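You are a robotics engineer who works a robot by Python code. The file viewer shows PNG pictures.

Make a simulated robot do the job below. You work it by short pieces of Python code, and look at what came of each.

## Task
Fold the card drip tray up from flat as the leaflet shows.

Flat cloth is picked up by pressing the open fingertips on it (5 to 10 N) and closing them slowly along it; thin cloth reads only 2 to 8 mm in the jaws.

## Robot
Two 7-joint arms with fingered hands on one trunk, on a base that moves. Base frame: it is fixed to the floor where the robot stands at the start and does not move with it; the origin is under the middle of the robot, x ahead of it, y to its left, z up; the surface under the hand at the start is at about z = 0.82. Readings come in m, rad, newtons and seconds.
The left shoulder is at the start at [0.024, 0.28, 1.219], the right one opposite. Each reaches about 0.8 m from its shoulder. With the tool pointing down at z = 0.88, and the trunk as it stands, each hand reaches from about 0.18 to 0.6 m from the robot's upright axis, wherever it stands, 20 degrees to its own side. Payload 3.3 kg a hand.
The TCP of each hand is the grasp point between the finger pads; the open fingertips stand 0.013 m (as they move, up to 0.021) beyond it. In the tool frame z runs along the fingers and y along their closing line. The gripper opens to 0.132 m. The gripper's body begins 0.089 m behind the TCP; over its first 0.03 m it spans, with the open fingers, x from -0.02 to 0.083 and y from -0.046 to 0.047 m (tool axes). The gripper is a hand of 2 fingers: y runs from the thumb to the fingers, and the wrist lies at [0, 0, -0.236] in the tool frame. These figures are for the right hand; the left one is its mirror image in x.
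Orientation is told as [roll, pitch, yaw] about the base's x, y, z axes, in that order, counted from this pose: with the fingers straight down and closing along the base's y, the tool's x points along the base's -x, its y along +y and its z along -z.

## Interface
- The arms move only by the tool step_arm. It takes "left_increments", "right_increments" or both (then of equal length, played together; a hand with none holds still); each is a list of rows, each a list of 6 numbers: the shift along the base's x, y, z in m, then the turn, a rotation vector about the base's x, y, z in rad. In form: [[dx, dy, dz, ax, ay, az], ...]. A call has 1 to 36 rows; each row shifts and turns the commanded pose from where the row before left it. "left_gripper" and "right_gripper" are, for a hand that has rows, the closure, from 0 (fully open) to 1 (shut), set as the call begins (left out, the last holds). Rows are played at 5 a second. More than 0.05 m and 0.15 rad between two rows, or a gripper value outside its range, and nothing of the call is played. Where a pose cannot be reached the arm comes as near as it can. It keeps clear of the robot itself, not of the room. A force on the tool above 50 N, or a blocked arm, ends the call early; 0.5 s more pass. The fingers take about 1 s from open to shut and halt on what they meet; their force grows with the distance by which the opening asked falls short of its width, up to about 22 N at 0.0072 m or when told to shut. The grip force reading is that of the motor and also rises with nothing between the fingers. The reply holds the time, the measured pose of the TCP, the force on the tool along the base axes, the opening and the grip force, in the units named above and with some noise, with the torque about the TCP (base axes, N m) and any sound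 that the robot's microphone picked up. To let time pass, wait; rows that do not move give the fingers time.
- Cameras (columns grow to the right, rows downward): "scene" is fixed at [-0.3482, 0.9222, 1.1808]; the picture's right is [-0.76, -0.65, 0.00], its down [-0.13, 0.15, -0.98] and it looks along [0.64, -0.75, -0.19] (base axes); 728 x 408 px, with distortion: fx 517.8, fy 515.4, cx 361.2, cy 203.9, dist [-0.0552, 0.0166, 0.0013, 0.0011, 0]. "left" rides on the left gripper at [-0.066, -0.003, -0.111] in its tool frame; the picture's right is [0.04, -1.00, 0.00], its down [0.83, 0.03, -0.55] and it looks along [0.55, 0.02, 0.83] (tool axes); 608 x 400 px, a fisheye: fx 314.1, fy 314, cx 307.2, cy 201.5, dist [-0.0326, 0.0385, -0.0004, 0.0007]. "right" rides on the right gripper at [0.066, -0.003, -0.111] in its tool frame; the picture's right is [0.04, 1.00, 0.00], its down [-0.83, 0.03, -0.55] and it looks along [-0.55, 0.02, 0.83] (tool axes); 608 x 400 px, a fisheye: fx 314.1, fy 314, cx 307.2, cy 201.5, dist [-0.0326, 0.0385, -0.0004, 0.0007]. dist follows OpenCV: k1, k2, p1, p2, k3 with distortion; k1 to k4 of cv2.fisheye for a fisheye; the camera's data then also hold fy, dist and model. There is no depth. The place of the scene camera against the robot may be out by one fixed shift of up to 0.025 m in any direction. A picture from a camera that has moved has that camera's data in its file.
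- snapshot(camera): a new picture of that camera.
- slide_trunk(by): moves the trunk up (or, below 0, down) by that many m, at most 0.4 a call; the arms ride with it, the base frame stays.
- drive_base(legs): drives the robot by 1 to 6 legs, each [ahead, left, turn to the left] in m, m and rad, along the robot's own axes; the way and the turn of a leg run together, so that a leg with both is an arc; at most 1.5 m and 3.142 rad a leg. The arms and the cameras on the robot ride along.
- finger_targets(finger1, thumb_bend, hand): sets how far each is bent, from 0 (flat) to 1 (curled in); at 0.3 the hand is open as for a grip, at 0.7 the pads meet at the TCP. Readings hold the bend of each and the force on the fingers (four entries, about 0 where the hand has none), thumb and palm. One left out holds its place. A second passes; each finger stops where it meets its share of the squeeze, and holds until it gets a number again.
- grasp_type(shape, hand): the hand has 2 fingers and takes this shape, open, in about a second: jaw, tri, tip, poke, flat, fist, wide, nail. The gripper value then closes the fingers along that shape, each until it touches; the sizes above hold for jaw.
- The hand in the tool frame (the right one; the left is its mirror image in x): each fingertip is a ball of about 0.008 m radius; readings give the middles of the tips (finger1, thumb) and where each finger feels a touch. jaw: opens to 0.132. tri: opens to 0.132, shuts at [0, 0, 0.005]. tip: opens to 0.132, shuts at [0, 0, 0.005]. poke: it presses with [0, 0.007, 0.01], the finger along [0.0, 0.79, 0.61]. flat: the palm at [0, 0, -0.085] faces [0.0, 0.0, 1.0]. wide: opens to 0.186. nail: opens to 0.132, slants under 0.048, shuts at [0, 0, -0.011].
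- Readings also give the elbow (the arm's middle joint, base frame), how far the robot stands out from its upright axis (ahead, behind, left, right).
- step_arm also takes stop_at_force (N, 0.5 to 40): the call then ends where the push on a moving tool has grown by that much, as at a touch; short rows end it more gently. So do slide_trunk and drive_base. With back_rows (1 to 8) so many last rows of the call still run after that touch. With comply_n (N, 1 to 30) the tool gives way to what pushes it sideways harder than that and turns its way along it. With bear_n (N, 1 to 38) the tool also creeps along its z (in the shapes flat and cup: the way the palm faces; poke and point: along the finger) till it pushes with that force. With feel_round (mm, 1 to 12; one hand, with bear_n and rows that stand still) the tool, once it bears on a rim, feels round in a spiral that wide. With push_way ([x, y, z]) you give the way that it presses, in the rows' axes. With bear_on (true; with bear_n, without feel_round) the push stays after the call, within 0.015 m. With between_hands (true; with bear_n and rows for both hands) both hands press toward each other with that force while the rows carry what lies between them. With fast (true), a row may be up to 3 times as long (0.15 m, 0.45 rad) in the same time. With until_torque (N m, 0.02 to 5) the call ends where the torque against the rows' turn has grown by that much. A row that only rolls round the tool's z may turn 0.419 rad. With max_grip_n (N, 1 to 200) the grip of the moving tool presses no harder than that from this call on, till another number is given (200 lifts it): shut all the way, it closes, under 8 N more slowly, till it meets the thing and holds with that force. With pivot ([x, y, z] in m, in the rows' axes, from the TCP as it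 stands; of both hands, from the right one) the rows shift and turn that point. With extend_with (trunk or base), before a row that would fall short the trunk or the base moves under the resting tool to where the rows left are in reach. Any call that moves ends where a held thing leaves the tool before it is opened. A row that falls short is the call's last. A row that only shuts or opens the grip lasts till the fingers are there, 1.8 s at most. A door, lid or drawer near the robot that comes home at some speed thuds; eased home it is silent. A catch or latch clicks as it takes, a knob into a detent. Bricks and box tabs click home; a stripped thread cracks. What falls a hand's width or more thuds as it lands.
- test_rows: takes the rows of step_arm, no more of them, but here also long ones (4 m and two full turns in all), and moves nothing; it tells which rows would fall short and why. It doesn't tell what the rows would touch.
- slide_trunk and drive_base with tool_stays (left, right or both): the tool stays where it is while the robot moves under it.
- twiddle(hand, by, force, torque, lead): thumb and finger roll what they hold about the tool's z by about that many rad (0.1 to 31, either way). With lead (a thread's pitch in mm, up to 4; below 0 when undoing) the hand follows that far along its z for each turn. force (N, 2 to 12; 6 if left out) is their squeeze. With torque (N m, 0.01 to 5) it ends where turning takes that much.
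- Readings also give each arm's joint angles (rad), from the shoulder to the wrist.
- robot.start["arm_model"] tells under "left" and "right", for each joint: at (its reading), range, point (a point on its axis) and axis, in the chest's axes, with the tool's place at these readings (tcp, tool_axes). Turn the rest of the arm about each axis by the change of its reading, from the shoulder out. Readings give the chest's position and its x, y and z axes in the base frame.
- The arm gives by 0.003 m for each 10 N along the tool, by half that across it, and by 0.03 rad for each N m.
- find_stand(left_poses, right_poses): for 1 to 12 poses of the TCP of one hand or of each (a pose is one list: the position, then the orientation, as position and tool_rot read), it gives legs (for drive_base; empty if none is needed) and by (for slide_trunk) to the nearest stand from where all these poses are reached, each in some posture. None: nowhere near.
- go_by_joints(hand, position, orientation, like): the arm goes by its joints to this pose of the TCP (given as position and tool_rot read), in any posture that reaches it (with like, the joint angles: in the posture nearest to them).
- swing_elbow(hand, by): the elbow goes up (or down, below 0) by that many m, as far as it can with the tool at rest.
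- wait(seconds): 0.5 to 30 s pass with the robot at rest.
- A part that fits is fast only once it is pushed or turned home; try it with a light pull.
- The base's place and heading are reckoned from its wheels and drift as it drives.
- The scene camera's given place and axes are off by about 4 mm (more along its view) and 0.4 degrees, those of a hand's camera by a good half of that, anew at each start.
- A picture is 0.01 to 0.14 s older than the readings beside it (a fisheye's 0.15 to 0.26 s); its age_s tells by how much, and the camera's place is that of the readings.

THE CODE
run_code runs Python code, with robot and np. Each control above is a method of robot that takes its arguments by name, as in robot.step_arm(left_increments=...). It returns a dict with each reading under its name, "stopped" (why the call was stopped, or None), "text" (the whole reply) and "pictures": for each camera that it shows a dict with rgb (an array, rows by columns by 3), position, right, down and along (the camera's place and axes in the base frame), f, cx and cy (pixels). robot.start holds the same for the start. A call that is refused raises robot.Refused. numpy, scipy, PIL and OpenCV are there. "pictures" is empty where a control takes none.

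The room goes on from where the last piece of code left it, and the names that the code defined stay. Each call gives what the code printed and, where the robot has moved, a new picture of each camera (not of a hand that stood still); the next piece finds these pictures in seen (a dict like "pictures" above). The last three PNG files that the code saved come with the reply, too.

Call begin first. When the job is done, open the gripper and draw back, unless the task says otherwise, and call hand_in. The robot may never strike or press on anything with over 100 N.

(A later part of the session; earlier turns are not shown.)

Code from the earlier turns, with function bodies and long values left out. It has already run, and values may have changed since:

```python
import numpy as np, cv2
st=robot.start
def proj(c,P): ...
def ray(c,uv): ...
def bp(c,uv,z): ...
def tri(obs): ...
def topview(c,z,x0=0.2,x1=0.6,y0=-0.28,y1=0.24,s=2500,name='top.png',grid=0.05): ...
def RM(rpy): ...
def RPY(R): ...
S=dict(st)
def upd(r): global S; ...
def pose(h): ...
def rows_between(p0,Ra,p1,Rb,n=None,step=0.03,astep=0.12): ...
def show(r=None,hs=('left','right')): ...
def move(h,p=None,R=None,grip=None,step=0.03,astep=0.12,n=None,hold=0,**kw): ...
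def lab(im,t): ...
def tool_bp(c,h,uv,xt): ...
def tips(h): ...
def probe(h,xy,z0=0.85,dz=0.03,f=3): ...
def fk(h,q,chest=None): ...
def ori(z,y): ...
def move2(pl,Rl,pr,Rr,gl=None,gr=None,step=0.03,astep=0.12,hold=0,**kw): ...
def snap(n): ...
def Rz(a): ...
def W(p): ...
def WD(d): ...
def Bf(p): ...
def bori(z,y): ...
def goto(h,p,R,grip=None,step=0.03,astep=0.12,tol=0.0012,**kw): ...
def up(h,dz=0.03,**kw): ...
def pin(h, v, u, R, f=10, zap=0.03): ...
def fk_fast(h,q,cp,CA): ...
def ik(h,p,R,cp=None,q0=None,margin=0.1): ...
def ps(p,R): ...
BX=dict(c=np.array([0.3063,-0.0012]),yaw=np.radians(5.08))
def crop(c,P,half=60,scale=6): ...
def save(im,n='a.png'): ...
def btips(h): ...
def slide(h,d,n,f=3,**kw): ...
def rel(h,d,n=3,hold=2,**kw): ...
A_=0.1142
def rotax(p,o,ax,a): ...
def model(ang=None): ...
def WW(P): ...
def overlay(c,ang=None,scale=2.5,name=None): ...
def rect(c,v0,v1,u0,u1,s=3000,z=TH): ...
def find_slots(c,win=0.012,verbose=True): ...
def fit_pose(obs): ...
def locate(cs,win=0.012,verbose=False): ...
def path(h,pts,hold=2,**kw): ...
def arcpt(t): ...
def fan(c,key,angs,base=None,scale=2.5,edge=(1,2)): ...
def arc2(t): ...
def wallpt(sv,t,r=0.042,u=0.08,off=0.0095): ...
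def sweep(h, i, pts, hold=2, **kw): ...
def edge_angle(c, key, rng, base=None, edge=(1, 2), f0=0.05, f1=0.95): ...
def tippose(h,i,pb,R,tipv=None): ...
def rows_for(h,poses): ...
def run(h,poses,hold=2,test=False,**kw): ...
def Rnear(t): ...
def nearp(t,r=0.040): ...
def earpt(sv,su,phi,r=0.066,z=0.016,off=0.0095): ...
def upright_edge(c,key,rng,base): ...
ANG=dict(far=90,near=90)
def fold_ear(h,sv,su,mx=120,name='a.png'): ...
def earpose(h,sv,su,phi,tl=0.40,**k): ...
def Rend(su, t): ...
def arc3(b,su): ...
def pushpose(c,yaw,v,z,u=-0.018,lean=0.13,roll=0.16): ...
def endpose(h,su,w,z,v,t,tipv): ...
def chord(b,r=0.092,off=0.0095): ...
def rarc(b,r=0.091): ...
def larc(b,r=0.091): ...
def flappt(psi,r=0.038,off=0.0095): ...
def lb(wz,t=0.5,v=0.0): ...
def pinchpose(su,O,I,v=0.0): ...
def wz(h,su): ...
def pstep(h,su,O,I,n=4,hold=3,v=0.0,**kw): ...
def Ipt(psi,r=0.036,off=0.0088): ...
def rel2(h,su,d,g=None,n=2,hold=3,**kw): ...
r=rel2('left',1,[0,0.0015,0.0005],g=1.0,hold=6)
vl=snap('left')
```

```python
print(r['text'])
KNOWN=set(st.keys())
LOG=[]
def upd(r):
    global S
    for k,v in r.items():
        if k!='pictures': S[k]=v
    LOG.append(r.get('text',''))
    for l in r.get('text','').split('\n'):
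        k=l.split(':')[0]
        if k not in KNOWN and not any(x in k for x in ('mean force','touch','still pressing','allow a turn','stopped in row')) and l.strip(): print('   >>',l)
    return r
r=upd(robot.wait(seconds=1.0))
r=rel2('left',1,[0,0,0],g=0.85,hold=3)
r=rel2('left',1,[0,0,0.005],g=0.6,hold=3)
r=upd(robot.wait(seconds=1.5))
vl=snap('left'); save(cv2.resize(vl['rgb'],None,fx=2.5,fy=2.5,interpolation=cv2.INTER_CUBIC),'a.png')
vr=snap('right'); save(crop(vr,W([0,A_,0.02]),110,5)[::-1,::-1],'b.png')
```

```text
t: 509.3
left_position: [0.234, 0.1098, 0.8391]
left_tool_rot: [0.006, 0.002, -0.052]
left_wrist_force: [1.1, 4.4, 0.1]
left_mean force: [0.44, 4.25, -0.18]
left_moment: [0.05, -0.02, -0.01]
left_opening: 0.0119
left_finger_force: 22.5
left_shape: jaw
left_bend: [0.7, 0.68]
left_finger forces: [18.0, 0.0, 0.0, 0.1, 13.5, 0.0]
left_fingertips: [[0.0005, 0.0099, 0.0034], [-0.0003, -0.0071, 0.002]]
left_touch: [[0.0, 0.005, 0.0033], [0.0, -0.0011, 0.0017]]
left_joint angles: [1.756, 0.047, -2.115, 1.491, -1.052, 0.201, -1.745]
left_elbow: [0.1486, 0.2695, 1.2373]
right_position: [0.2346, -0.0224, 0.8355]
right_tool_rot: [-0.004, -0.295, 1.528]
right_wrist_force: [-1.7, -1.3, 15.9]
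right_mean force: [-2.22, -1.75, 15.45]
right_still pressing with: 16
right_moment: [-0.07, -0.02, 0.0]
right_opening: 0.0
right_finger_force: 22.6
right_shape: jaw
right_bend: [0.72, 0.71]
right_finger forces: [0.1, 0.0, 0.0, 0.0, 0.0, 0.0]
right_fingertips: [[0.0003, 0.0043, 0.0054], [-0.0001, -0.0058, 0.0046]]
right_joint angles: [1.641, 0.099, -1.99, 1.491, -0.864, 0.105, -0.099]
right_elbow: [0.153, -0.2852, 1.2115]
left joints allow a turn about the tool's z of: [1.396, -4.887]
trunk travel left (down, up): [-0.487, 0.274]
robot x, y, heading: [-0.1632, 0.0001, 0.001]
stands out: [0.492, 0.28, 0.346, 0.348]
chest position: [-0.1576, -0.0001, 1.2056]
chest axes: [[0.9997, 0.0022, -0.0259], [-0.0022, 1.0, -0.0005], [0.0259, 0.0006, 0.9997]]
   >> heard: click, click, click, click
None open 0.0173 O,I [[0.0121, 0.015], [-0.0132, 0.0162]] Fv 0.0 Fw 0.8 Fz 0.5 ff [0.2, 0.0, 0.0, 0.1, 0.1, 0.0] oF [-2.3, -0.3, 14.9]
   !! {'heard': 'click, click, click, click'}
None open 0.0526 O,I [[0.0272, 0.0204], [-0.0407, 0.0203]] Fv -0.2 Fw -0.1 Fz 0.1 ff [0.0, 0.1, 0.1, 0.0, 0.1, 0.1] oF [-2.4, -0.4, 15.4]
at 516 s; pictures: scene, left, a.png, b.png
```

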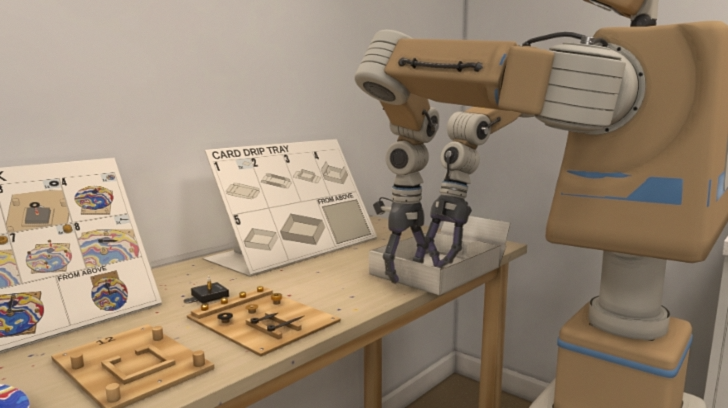

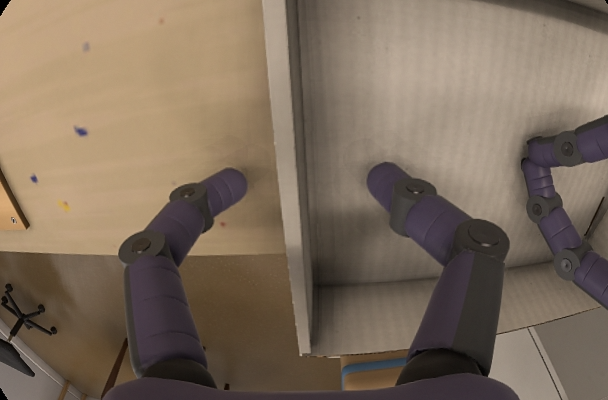

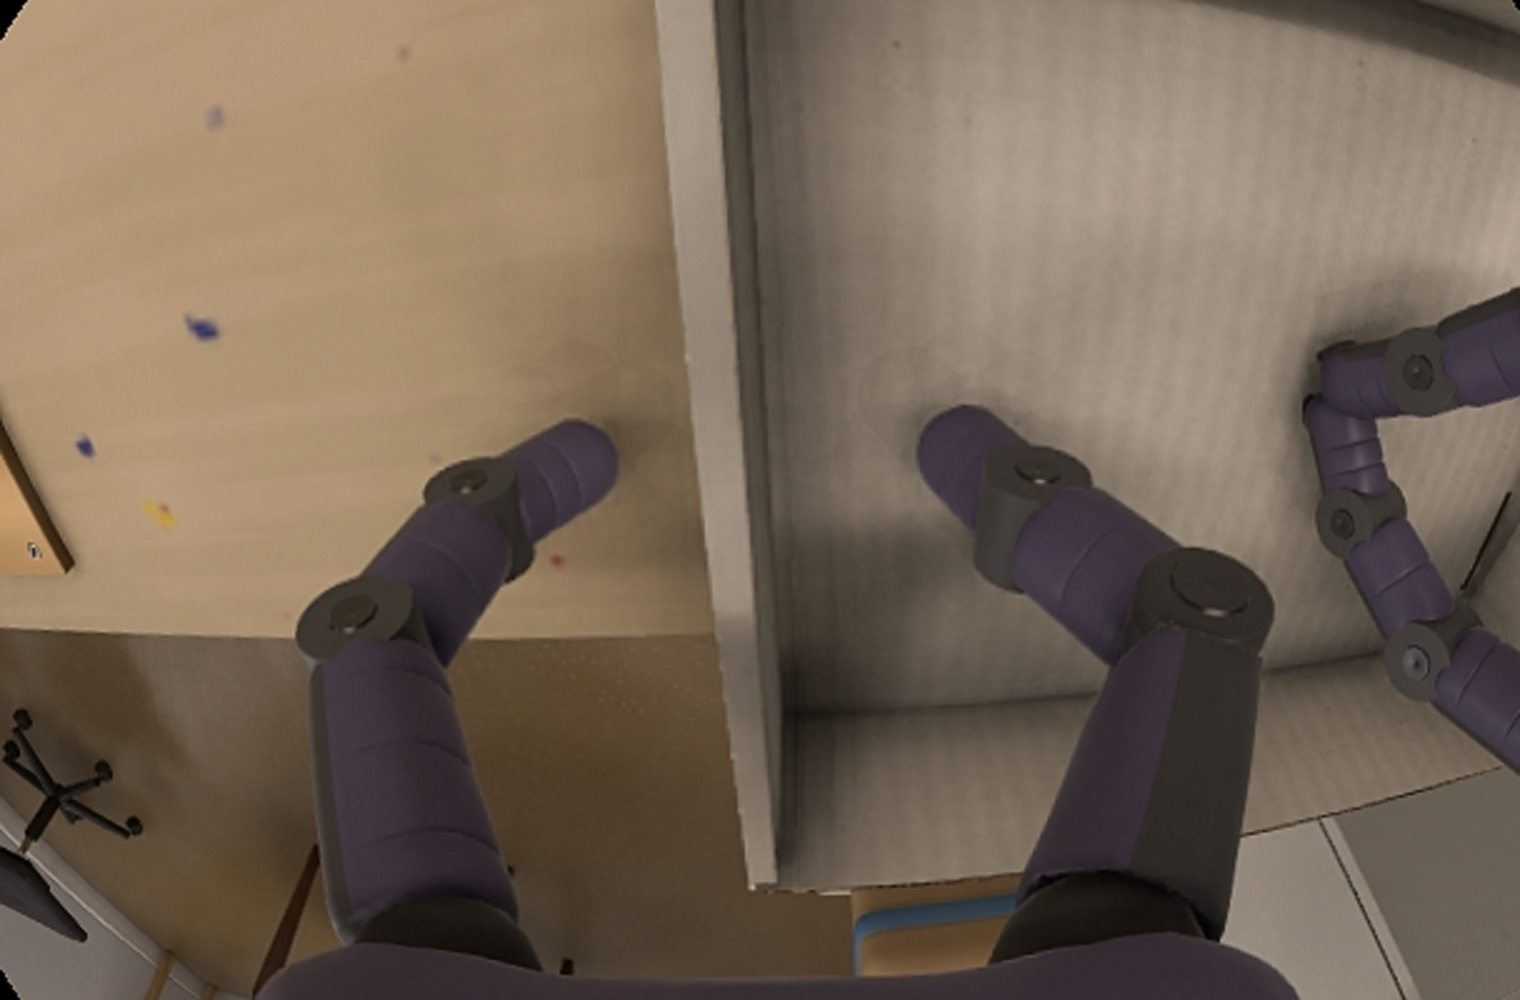

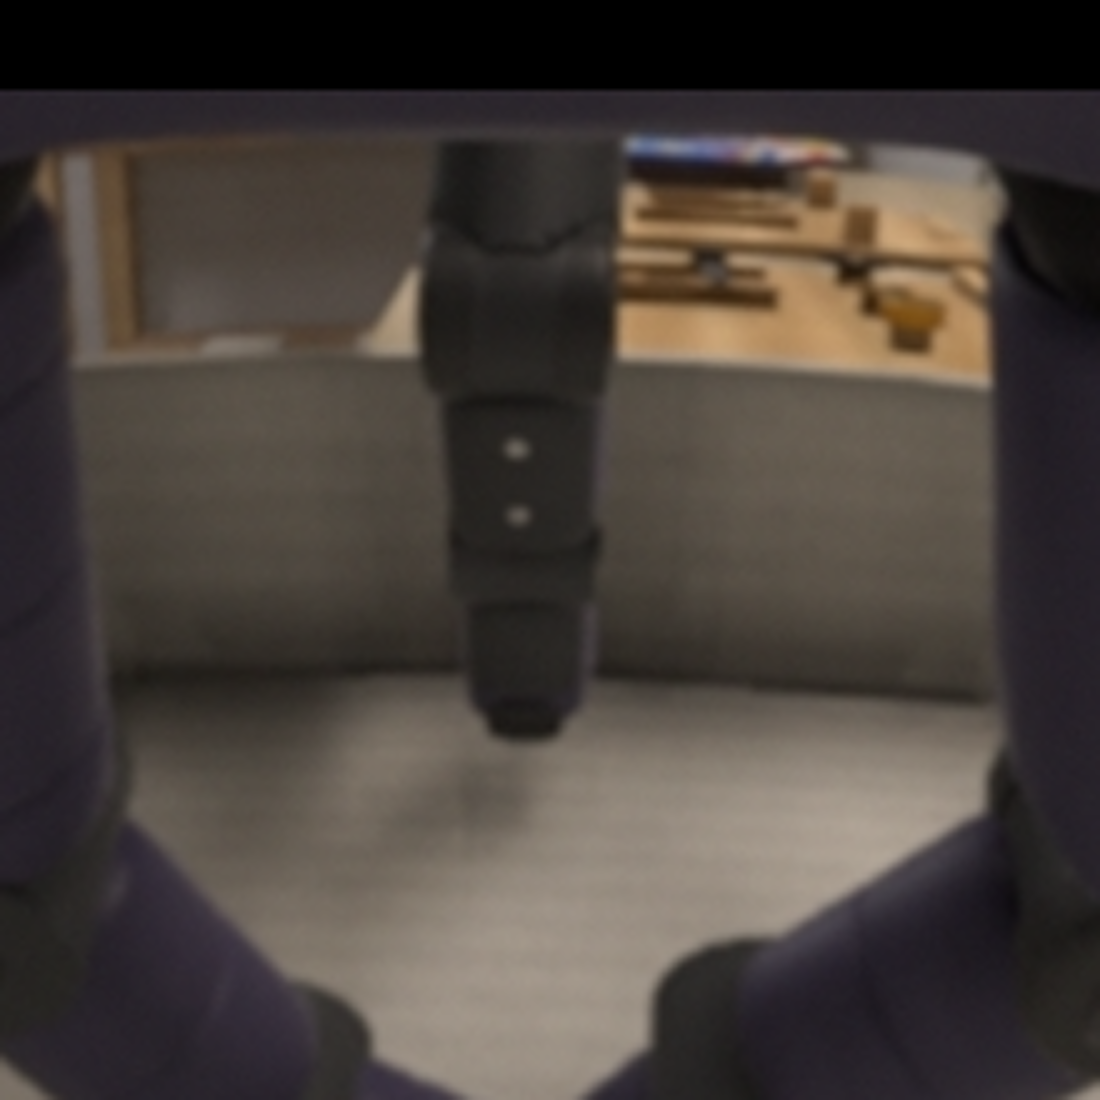

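```python
ANG.update(el=90,il=178,fl=90,nl=90,far=88,near=89)
up('left',0.11); up('right',0.13)
r=run('right',[(W([-0.02,-0.13,0.17]),bori([0,0.3,-1],[-0.7,0.7,0])),(W([0.0,-0.20,0.16]),Rend(-1,0.45))],right_gripper=0.7)
r=run('left',[(W([0.0,0.12,0.16]),bori([0,-0.15,-1],[-0.7,0.7,0])),(W([0.0,0.06,0.15]),bori([0,-0.2,-1],[-1,0,0]))],left_gripper=0.2,hold=4)
vl=snap('left');vr=snap('right'); locate([vl,vr],win=0.006,verbose=True)
overlay(vl,ANG,name='a.png');overlay(vr,ANG,name='b.png'); print(S['right_fingertips'])
```

```text
None err 0.0021 Fb [ 0.1  -0.13  0.14] tips [[-0.0012, -0.1752, 0.1682], [-0.0008, -0.2258, 0.1451]] touch None [0.0, 0.0, 0.0, 0.0, 0.0, 0.0] oF [-0.5, 0.5, -0.2]
None err 0.0006 Fb [ 0.06 -0.14  0.  ] tips [[-0.0594, 0.0597, 0.1453], [0.0605, 0.06, 0.1451]] touch None [0.1, 0.1, 0.1, 0.1, 0.1, 0.1] oF [0.5, -0.1, 0.7]
too few slots 1
[[0.0003, 0.0272, 0.0048], [0.0001, -0.0285, 0.0039]]
at 529 s; pictures: scene, right, left, a.png, b.png
```

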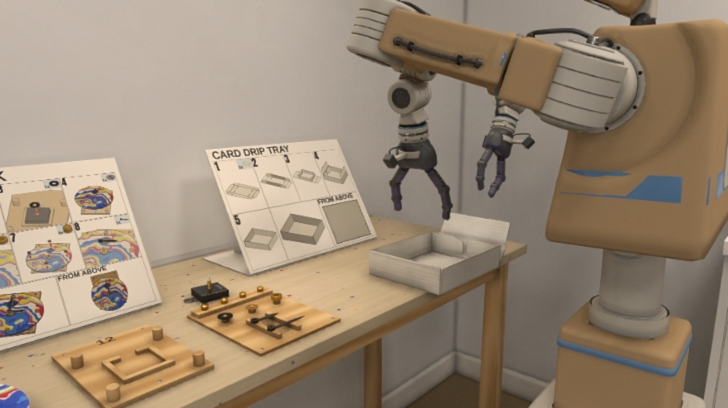

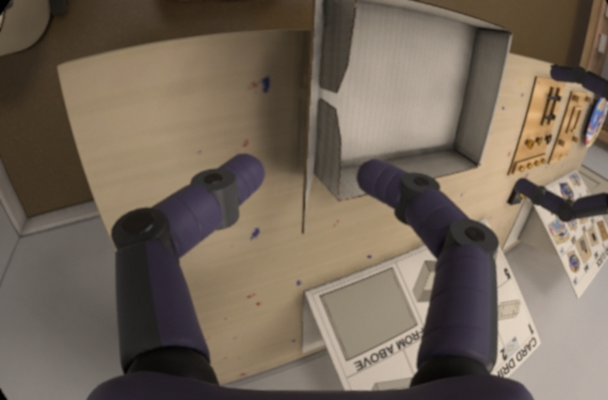

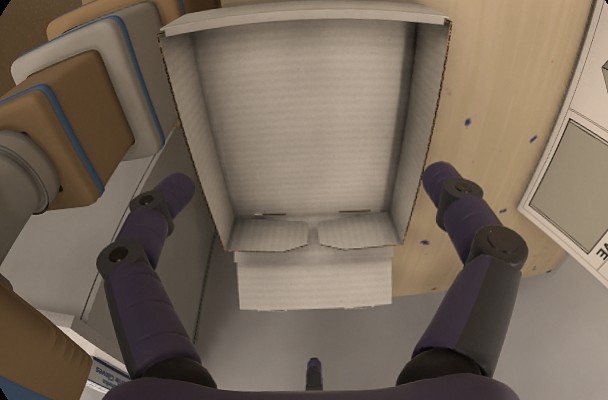

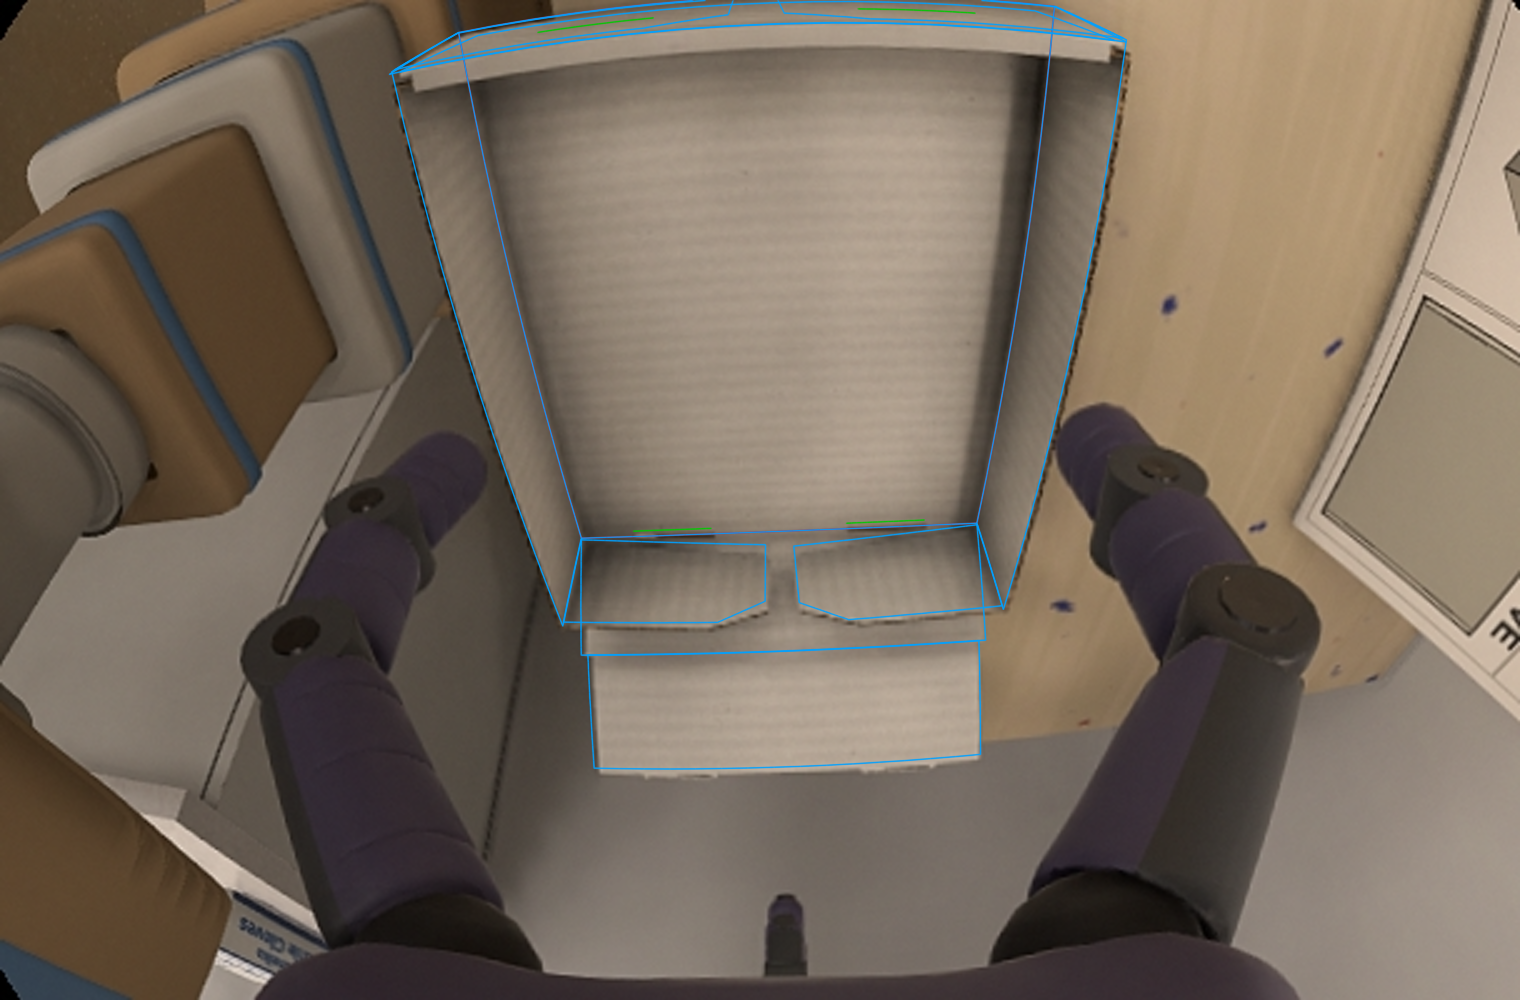

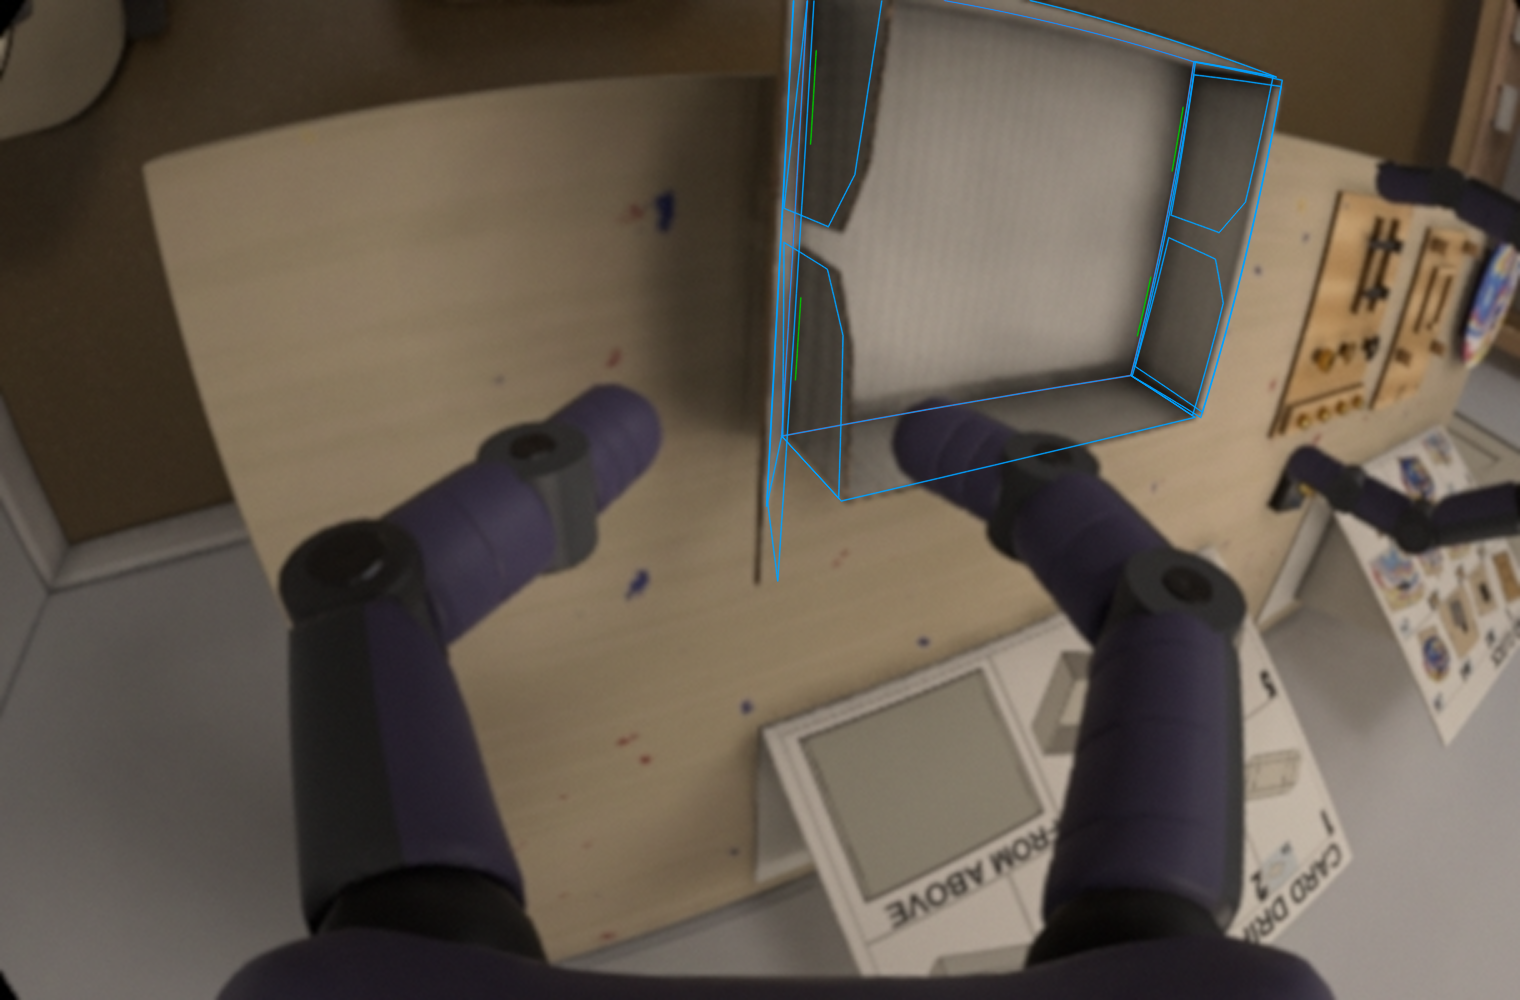

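```python
upd(robot.step_arm(left_increments=[[0]*6]*4,left_gripper=1.0))
pin('left',0.005,0.025,bori([0,-0.3,-1],[-1,0,0]),f=16,zap=0.08)
TR=list(S['right_fingertips'][1])
def rb(wz_,t=0.5,v=0.0): return endpose('right',-1,wz_[0]-0.001,wz_[1],v,t,TR)
r=run('right',[rb((0.10,0.12)),rb((0.09,0.07)),rb(chord(50,0.089))]+[rb(chord(b,0.089)) for b in np.linspace(58,100,8)],hold=2)
r=run('right',[rb(flappt(p)) for p in np.linspace(35,70,6)],hold=2)
r=run('right',[rb(flappt(p),t=np.interp(p,[70,110],[0.5,0.35])) for p in np.linspace(76,100,5)],hold=3)
vl=snap('left'); overlay(vl,dict(ANG,er=90,ir=104,fr=90,nr=90),name='a.png')
vr=snap('right'); overlay(vr,dict(ANG,er=90,ir=104,fr=90,nr=90),name='b.png')
```

```text
pin left None [-0.9, 3.5, 16.6] [[0.0016, 0.0277, 0.0108], [0.0118, 0.0271, 0.0125]]
None err 0.0017 Fb [-0.   -1.61 -0.32] tips [[-0.0002, -0.0577, 0.1177], [0.0001, -0.1077, 0.091]] touch [None, [-0.0003, -0.0252, 0.0105]] [0.0, 0.0, 0.0, 0.1, 1.3, 0.0] oF [-0.6, 1.7, 15.8]
None err 0.0021 Fb [ 0.49 -0.8   1.38] tips [[-0.0009, -0.0284, 0.1013], [0.0004, -0.0754, 0.0757]] touch [None, [0.0004, -0.0299, 0.0148]] [0.1, 0.0, 0.1, 0.0, 1.7, 0.0] oF [-0.9, 1.0, 15.7]
None err 0.0012 Fb [ 0.3  -0.45  1.23] tips [[-0.001, -0.0222, 0.0762], [0.0003, -0.0736, 0.0544]] touch [None, [-0.0018, -0.0316, 0.0156]] [0.0, 0.0, 0.0, 0.0, 1.4, 0.1] oF [-0.8, 1.3, 16.0]
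at 546 s; pictures: scene, right, left, a.png, b.png
```

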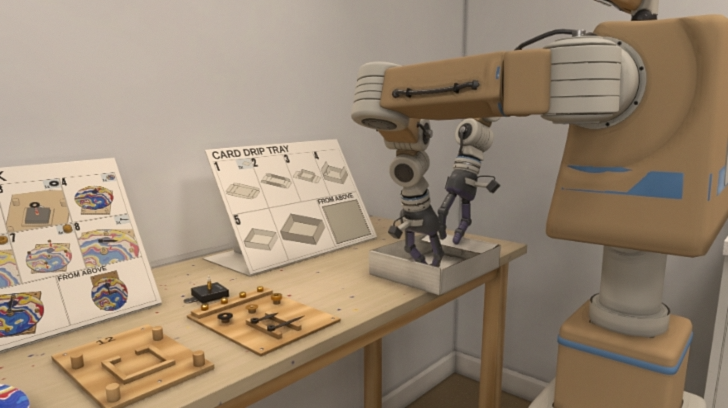

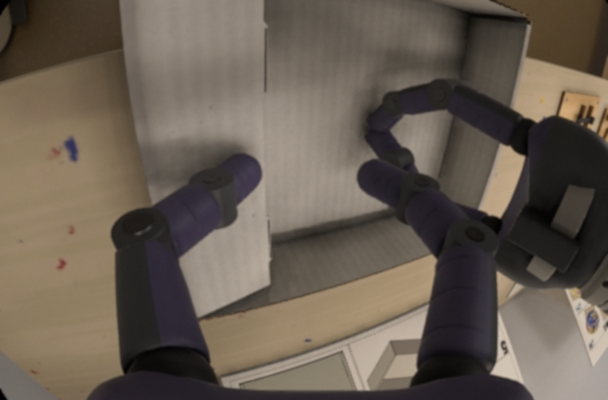

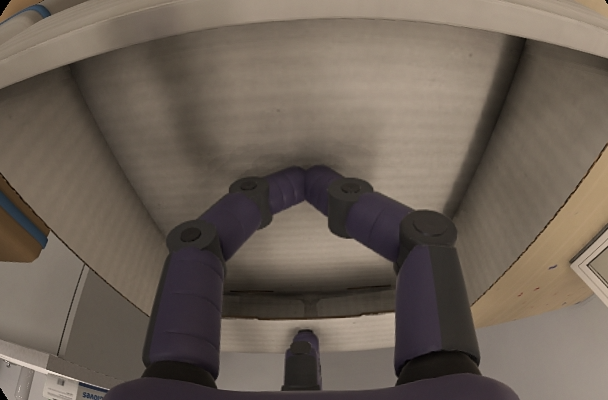

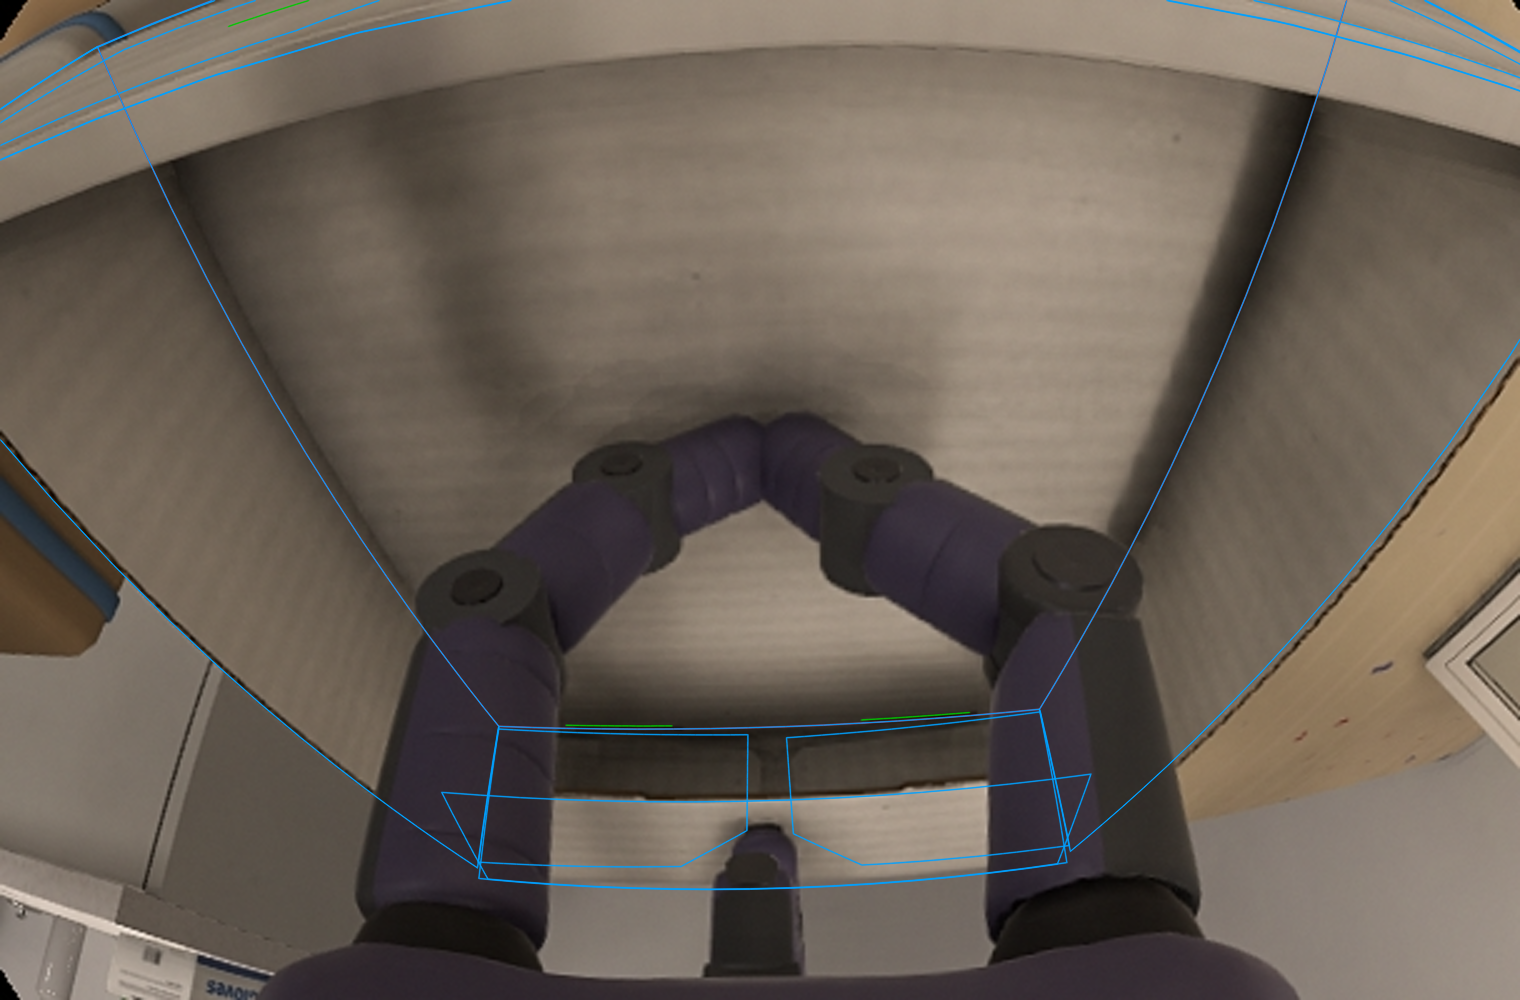

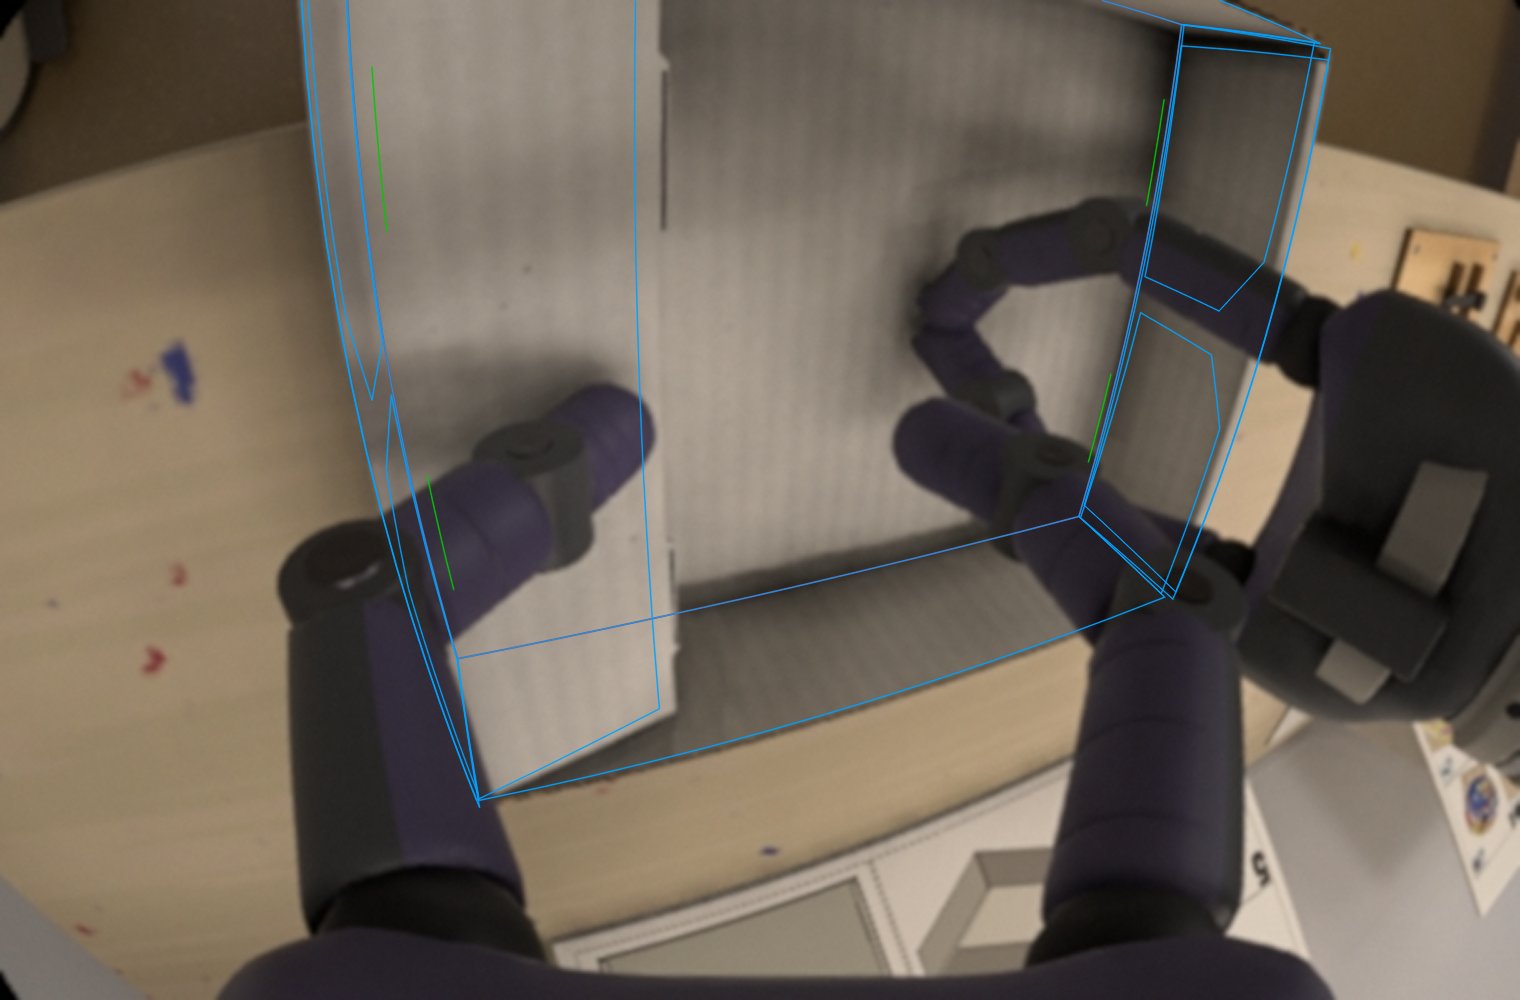

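```python
r=run('right',[rb(flappt(p,r=0.040),t=np.interp(p,[100,122],[0.39,0.25])) for p in np.linspace(105,121,4)],hold=3)
r=run('right',[rb(flappt(p,r=0.040),t=np.interp(p,[70,122],[0.5,0.25])) for p in np.linspace(112,60,6)]+[rb((-0.02,0.11)),rb((0.02,0.13))],hold=1)
seq=[((0.05,0.10),(-0.010,0.175)),((0.040,0.032),(-0.020,0.108)),((0.010,0.032),(-0.036,0.106)),((0.009,0.032),Ipt(100)),((0.009,0.03),Ipt(130)),((0.009,0.015),Ipt(175))]
t=robot.test_rows(right_increments=rows_for('right',[pinchpose(-1,*s)[0] for s in seq]))['text'];print(t)
if 'every row' in t:
    r=pstep('right',-1,*seq[0],hold=0); r=pstep('right',-1,*seq[1],hold=1)
    r=pstep('right',-1,(0.024,0.032),(-0.031,0.108),hold=1)
    r=pstep('right',-1,(0.016,0.032),(-0.034,0.108),hold=1)
    r=pstep('right',-1,(0.009,0.032),(-0.036,0.106),hold=3)
    vr=snap('right'); overlay(vr,dict(ANG,er=90,ir=72,fr=90,nr=90),name='a.png')
```

```text
None err 0.0014 Fb [0.26 0.81 1.56] tips [[0.0009, -0.0186, 0.0552], [0.0006, -0.0716, 0.0413]] touch [None, [-0.0029, -0.0308, 0.014]] [0.1, 0.1, 0.1, 0.1, 1.4, 0.1] oF [-0.1, -0.2, 15.3]
None err 0.0029 Fb [-0.18 -0.31  0.  ] tips [[-0.0009, -0.0867, 0.1563], [-0.0011, -0.136, 0.1286]] touch None [0.0, 0.0, 0.0, 0.1, 0.0, 0.1] oF [0.4, 2.5, 15.6]
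every row is in reach
right fingertips at the last pose, as now bent (base frame): [[0.226, -0.083, 0.838], [0.223, -0.14, 0.832]]
None g 0.40 O,I [[0.049, 0.0986], [-0.0119, 0.1735]] Fw -0.7 Fz 0.1 ff [0.0, 0.1, 0.1, 0.0, 0.0, 0.0] oF [-0.5, 1.2, 16.0]
None g 0.39 O,I [[0.0398, 0.0303], [-0.0196, 0.1058]] Fw -0.2 Fz 0.0 ff [0.1, 0.2, 0.1, 0.0, 0.0, 0.0] oF [0.1, 0.5, 16.4]
None g 0.41 O,I [[0.024, 0.0316], [-0.031, 0.1074]] Fw 0.8 Fz -0.3 ff [0.1, 0.0, 0.1, 0.1, 0.3, 0.0] oF [-0.1, 2.3, 16.1]
None g 0.43 O,I [[0.0163, 0.0301], [-0.0348, 0.109]] Fw 0.2 Fz -0.8 ff [0.1, 0.0, 0.1, 0.0, 0.5, 0.1] oF [0.1, 1.2, 16.5]
None g 0.47 O,I [[0.009, 0.0313], [-0.0355, 0.1061]] Fw 1.2 Fz 0.8 ff [0.1, 0.0, 0.0, 0.0, 1.0, 0.0] oF [-0.2, 0.9, 15.8]
at 557 s; pictures: scene, right, a.png
```

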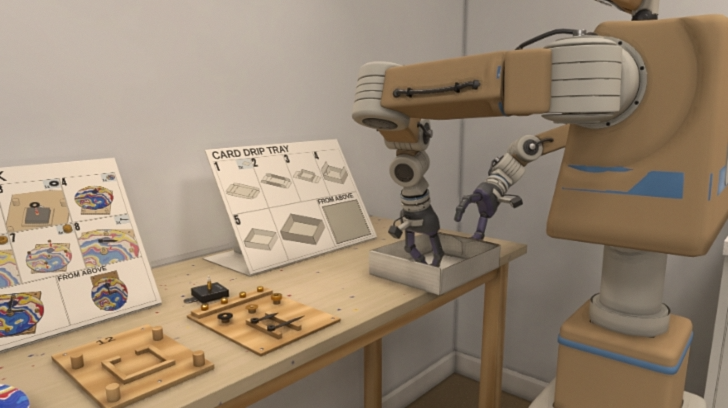

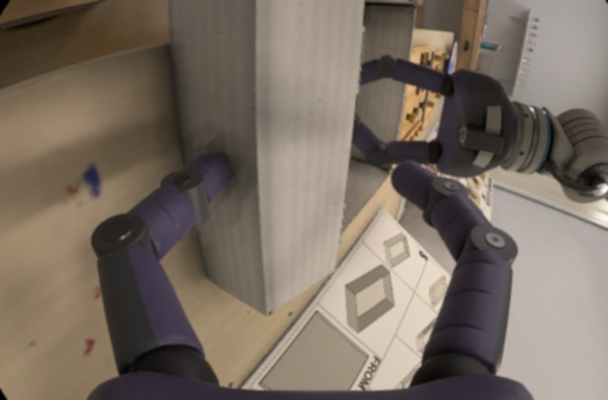

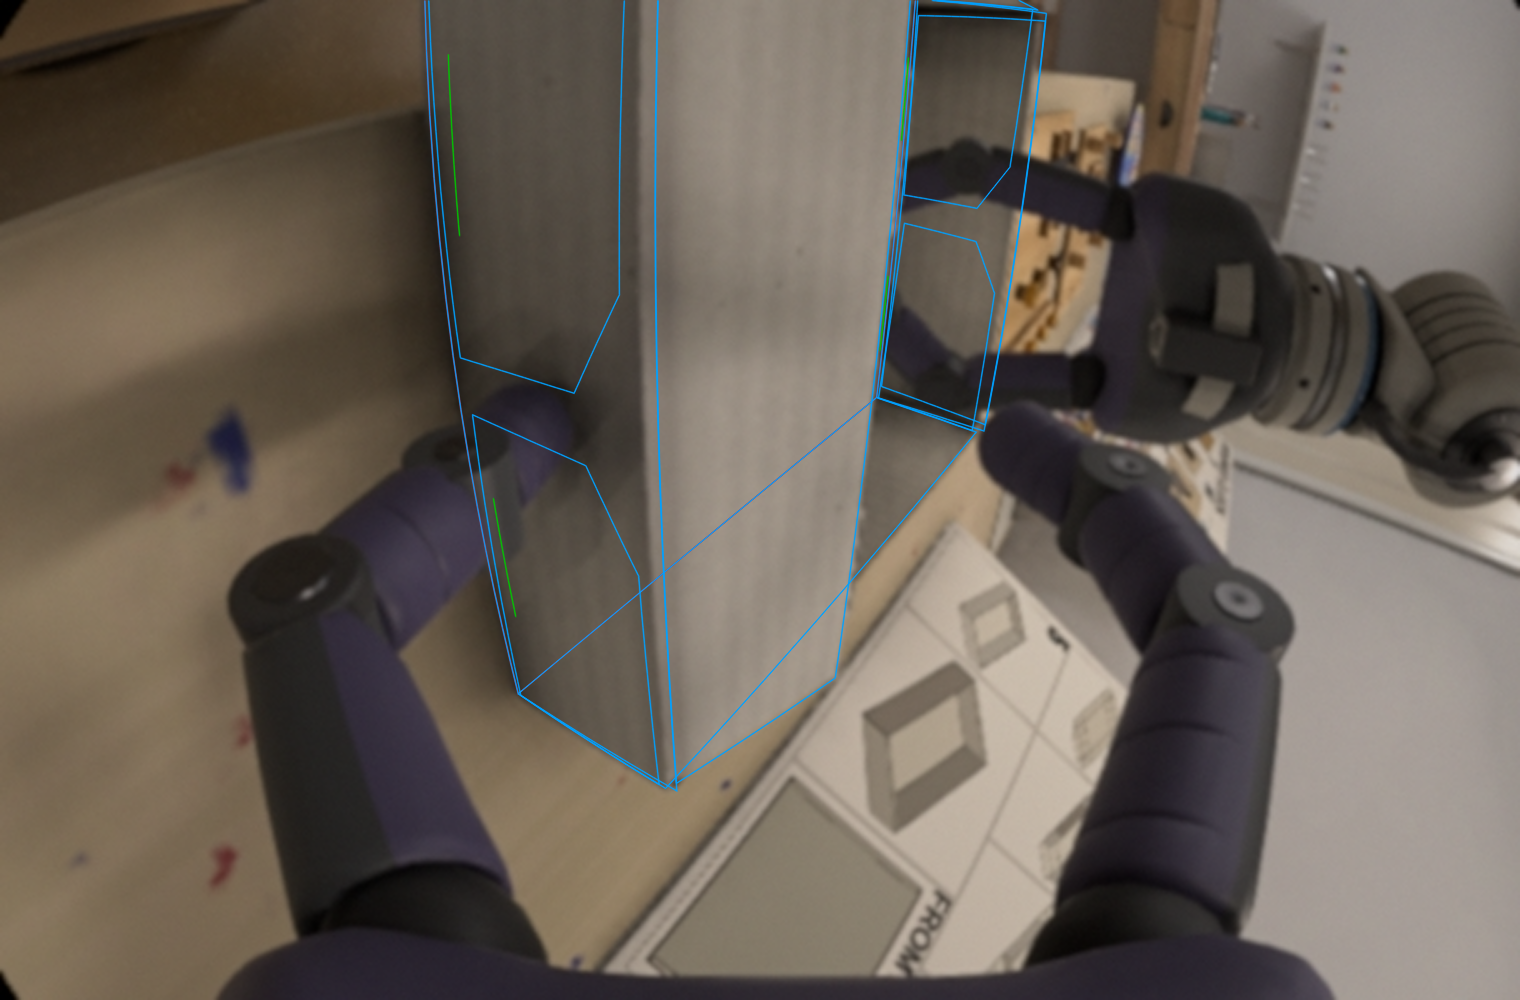

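```python
OW=0.0083
for I in [(-0.036,0.097),(-0.036,0.089),(-0.036,0.081),(-0.036,0.074)]:
    r=pstep('right',-1,(OW,0.032),I,n=2,hold=1)
for psi in [82,92,102,112,122,132,142,151,158]:
    I=Ipt(psi,r=0.0395)+[-0.001,0]
    r=pstep('right',-1,(OW+0.0003,min(np.interp(psi,[90,150],[0.032,0.016]),I[1])),(I[0],max(I[1],0.0155)),n=3,hold=2)
    if S['right_finger forces'][0]>8 or S['right_finger forces'][4]>12: break
vl=snap('left'); overlay(vl,dict(ANG,er=90,ir=psi,fr=90,nr=90),name='a.png')
vr=snap('right'); overlay(vr,dict(ANG,er=90,ir=psi,fr=90,nr=90),name='b.png')
```

```text
None g 0.52 O,I [[0.0103, 0.0313], [-0.0345, 0.0965]] Fw 1.8 Fz 0.2 ff [0.1, 0.0, 0.1, 0.1, 1.1, 0.1] oF [-0.5, 1.0, 16.8]
None g 0.57 O,I [[0.01, 0.0319], [-0.0357, 0.0884]] Fw 1.6 Fz 0.1 ff [0.1, 0.0, 0.1, 0.1, 1.5, 0.0] oF [0.6, 1.5, 15.6]
None g 0.62 O,I [[0.0081, 0.0315], [-0.0363, 0.0807]] Fw 3.2 Fz 1.5 ff [0.1, 0.0, 0.0, 0.0, 3.2, 0.0] oF [-0.9, 2.7, 16.3]
None g 0.66 O,I [[0.0093, 0.0305], [-0.0366, 0.0741]] Fw 2.6 Fz 2.1 ff [0.1, 0.0, 0.0, 0.0, 2.8, 0.0] oF [-0.5, 2.1, 17.2]
None g 0.66 O,I [[0.0098, 0.0301], [-0.0416, 0.067]] Fw 1.5 Fz 0.6 ff [0.2, 0.0, 0.1, 0.0, 1.3, 0.0] oF [-0.3, 1.6, 16.6]
None g 0.67 O,I [[0.0085, 0.0323], [-0.0389, 0.0597]] Fw 3.5 Fz 0.5 ff [0.5, 0.1, 0.0, 0.0, 2.5, 0.0] oF [-0.1, 2.0, 16.8]
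None g 0.68 O,I [[0.0099, 0.0275], [-0.0431, 0.0527]] Fw 0.8 Fz 1.4 ff [0.9, 0.0, 0.0, 0.0, 1.0, 0.0] oF [-0.4, 1.0, 16.3]
None g 0.69 O,I [[0.0102, 0.0276], [-0.0414, 0.0459]] Fw 3.0 Fz 2.4 ff [0.8, 0.0, 0.1, 0.1, 2.8, 0.0] oF [-0.2, 1.5, 15.2]
None g 0.71 O,I [[0.01, 0.0227], [-0.0416, 0.0388]] Fw 2.9 Fz 2.7 ff [1.1, 0.0, 0.0, 0.0, 1.7, 0.0] oF [-0.9, 1.2, 16.8]
None g 0.74 O,I [[0.009, 0.0221], [-0.0375, 0.0333]] Fw 2.8 Fz 3.0 ff [1.8, 0.0, 0.0, 0.1, 4.2, 0.0] oF [-0.1, 1.6, 16.8]
None g 0.77 O,I [[0.01, 0.0173], [-0.034, 0.0274]] Fw 3.0 Fz 2.8 ff [0.8, 0.1, 0.0, 0.1, 1.7, 0.1] oF [0.9, 0.9, 15.7]
None g 0.81 O,I [[0.0086, 0.0162], [-0.0301, 0.0229]] Fw 2.8 Fz 2.5 ff [0.9, 0.1, 0.1, 0.1, 1.8, 0.0] oF [-0.4, 0.2, 15.8]
None g 0.84 O,I [[0.0109, 0.0172], [-0.0251, 0.0201]] Fw 1.5 Fz 2.0 ff [1.1, 0.0, 0.0, 0.0, 1.7, 0.0] oF [0.2, 0.7, 15.5]
at 574 s; pictures: scene, right, a.png, b.png
```

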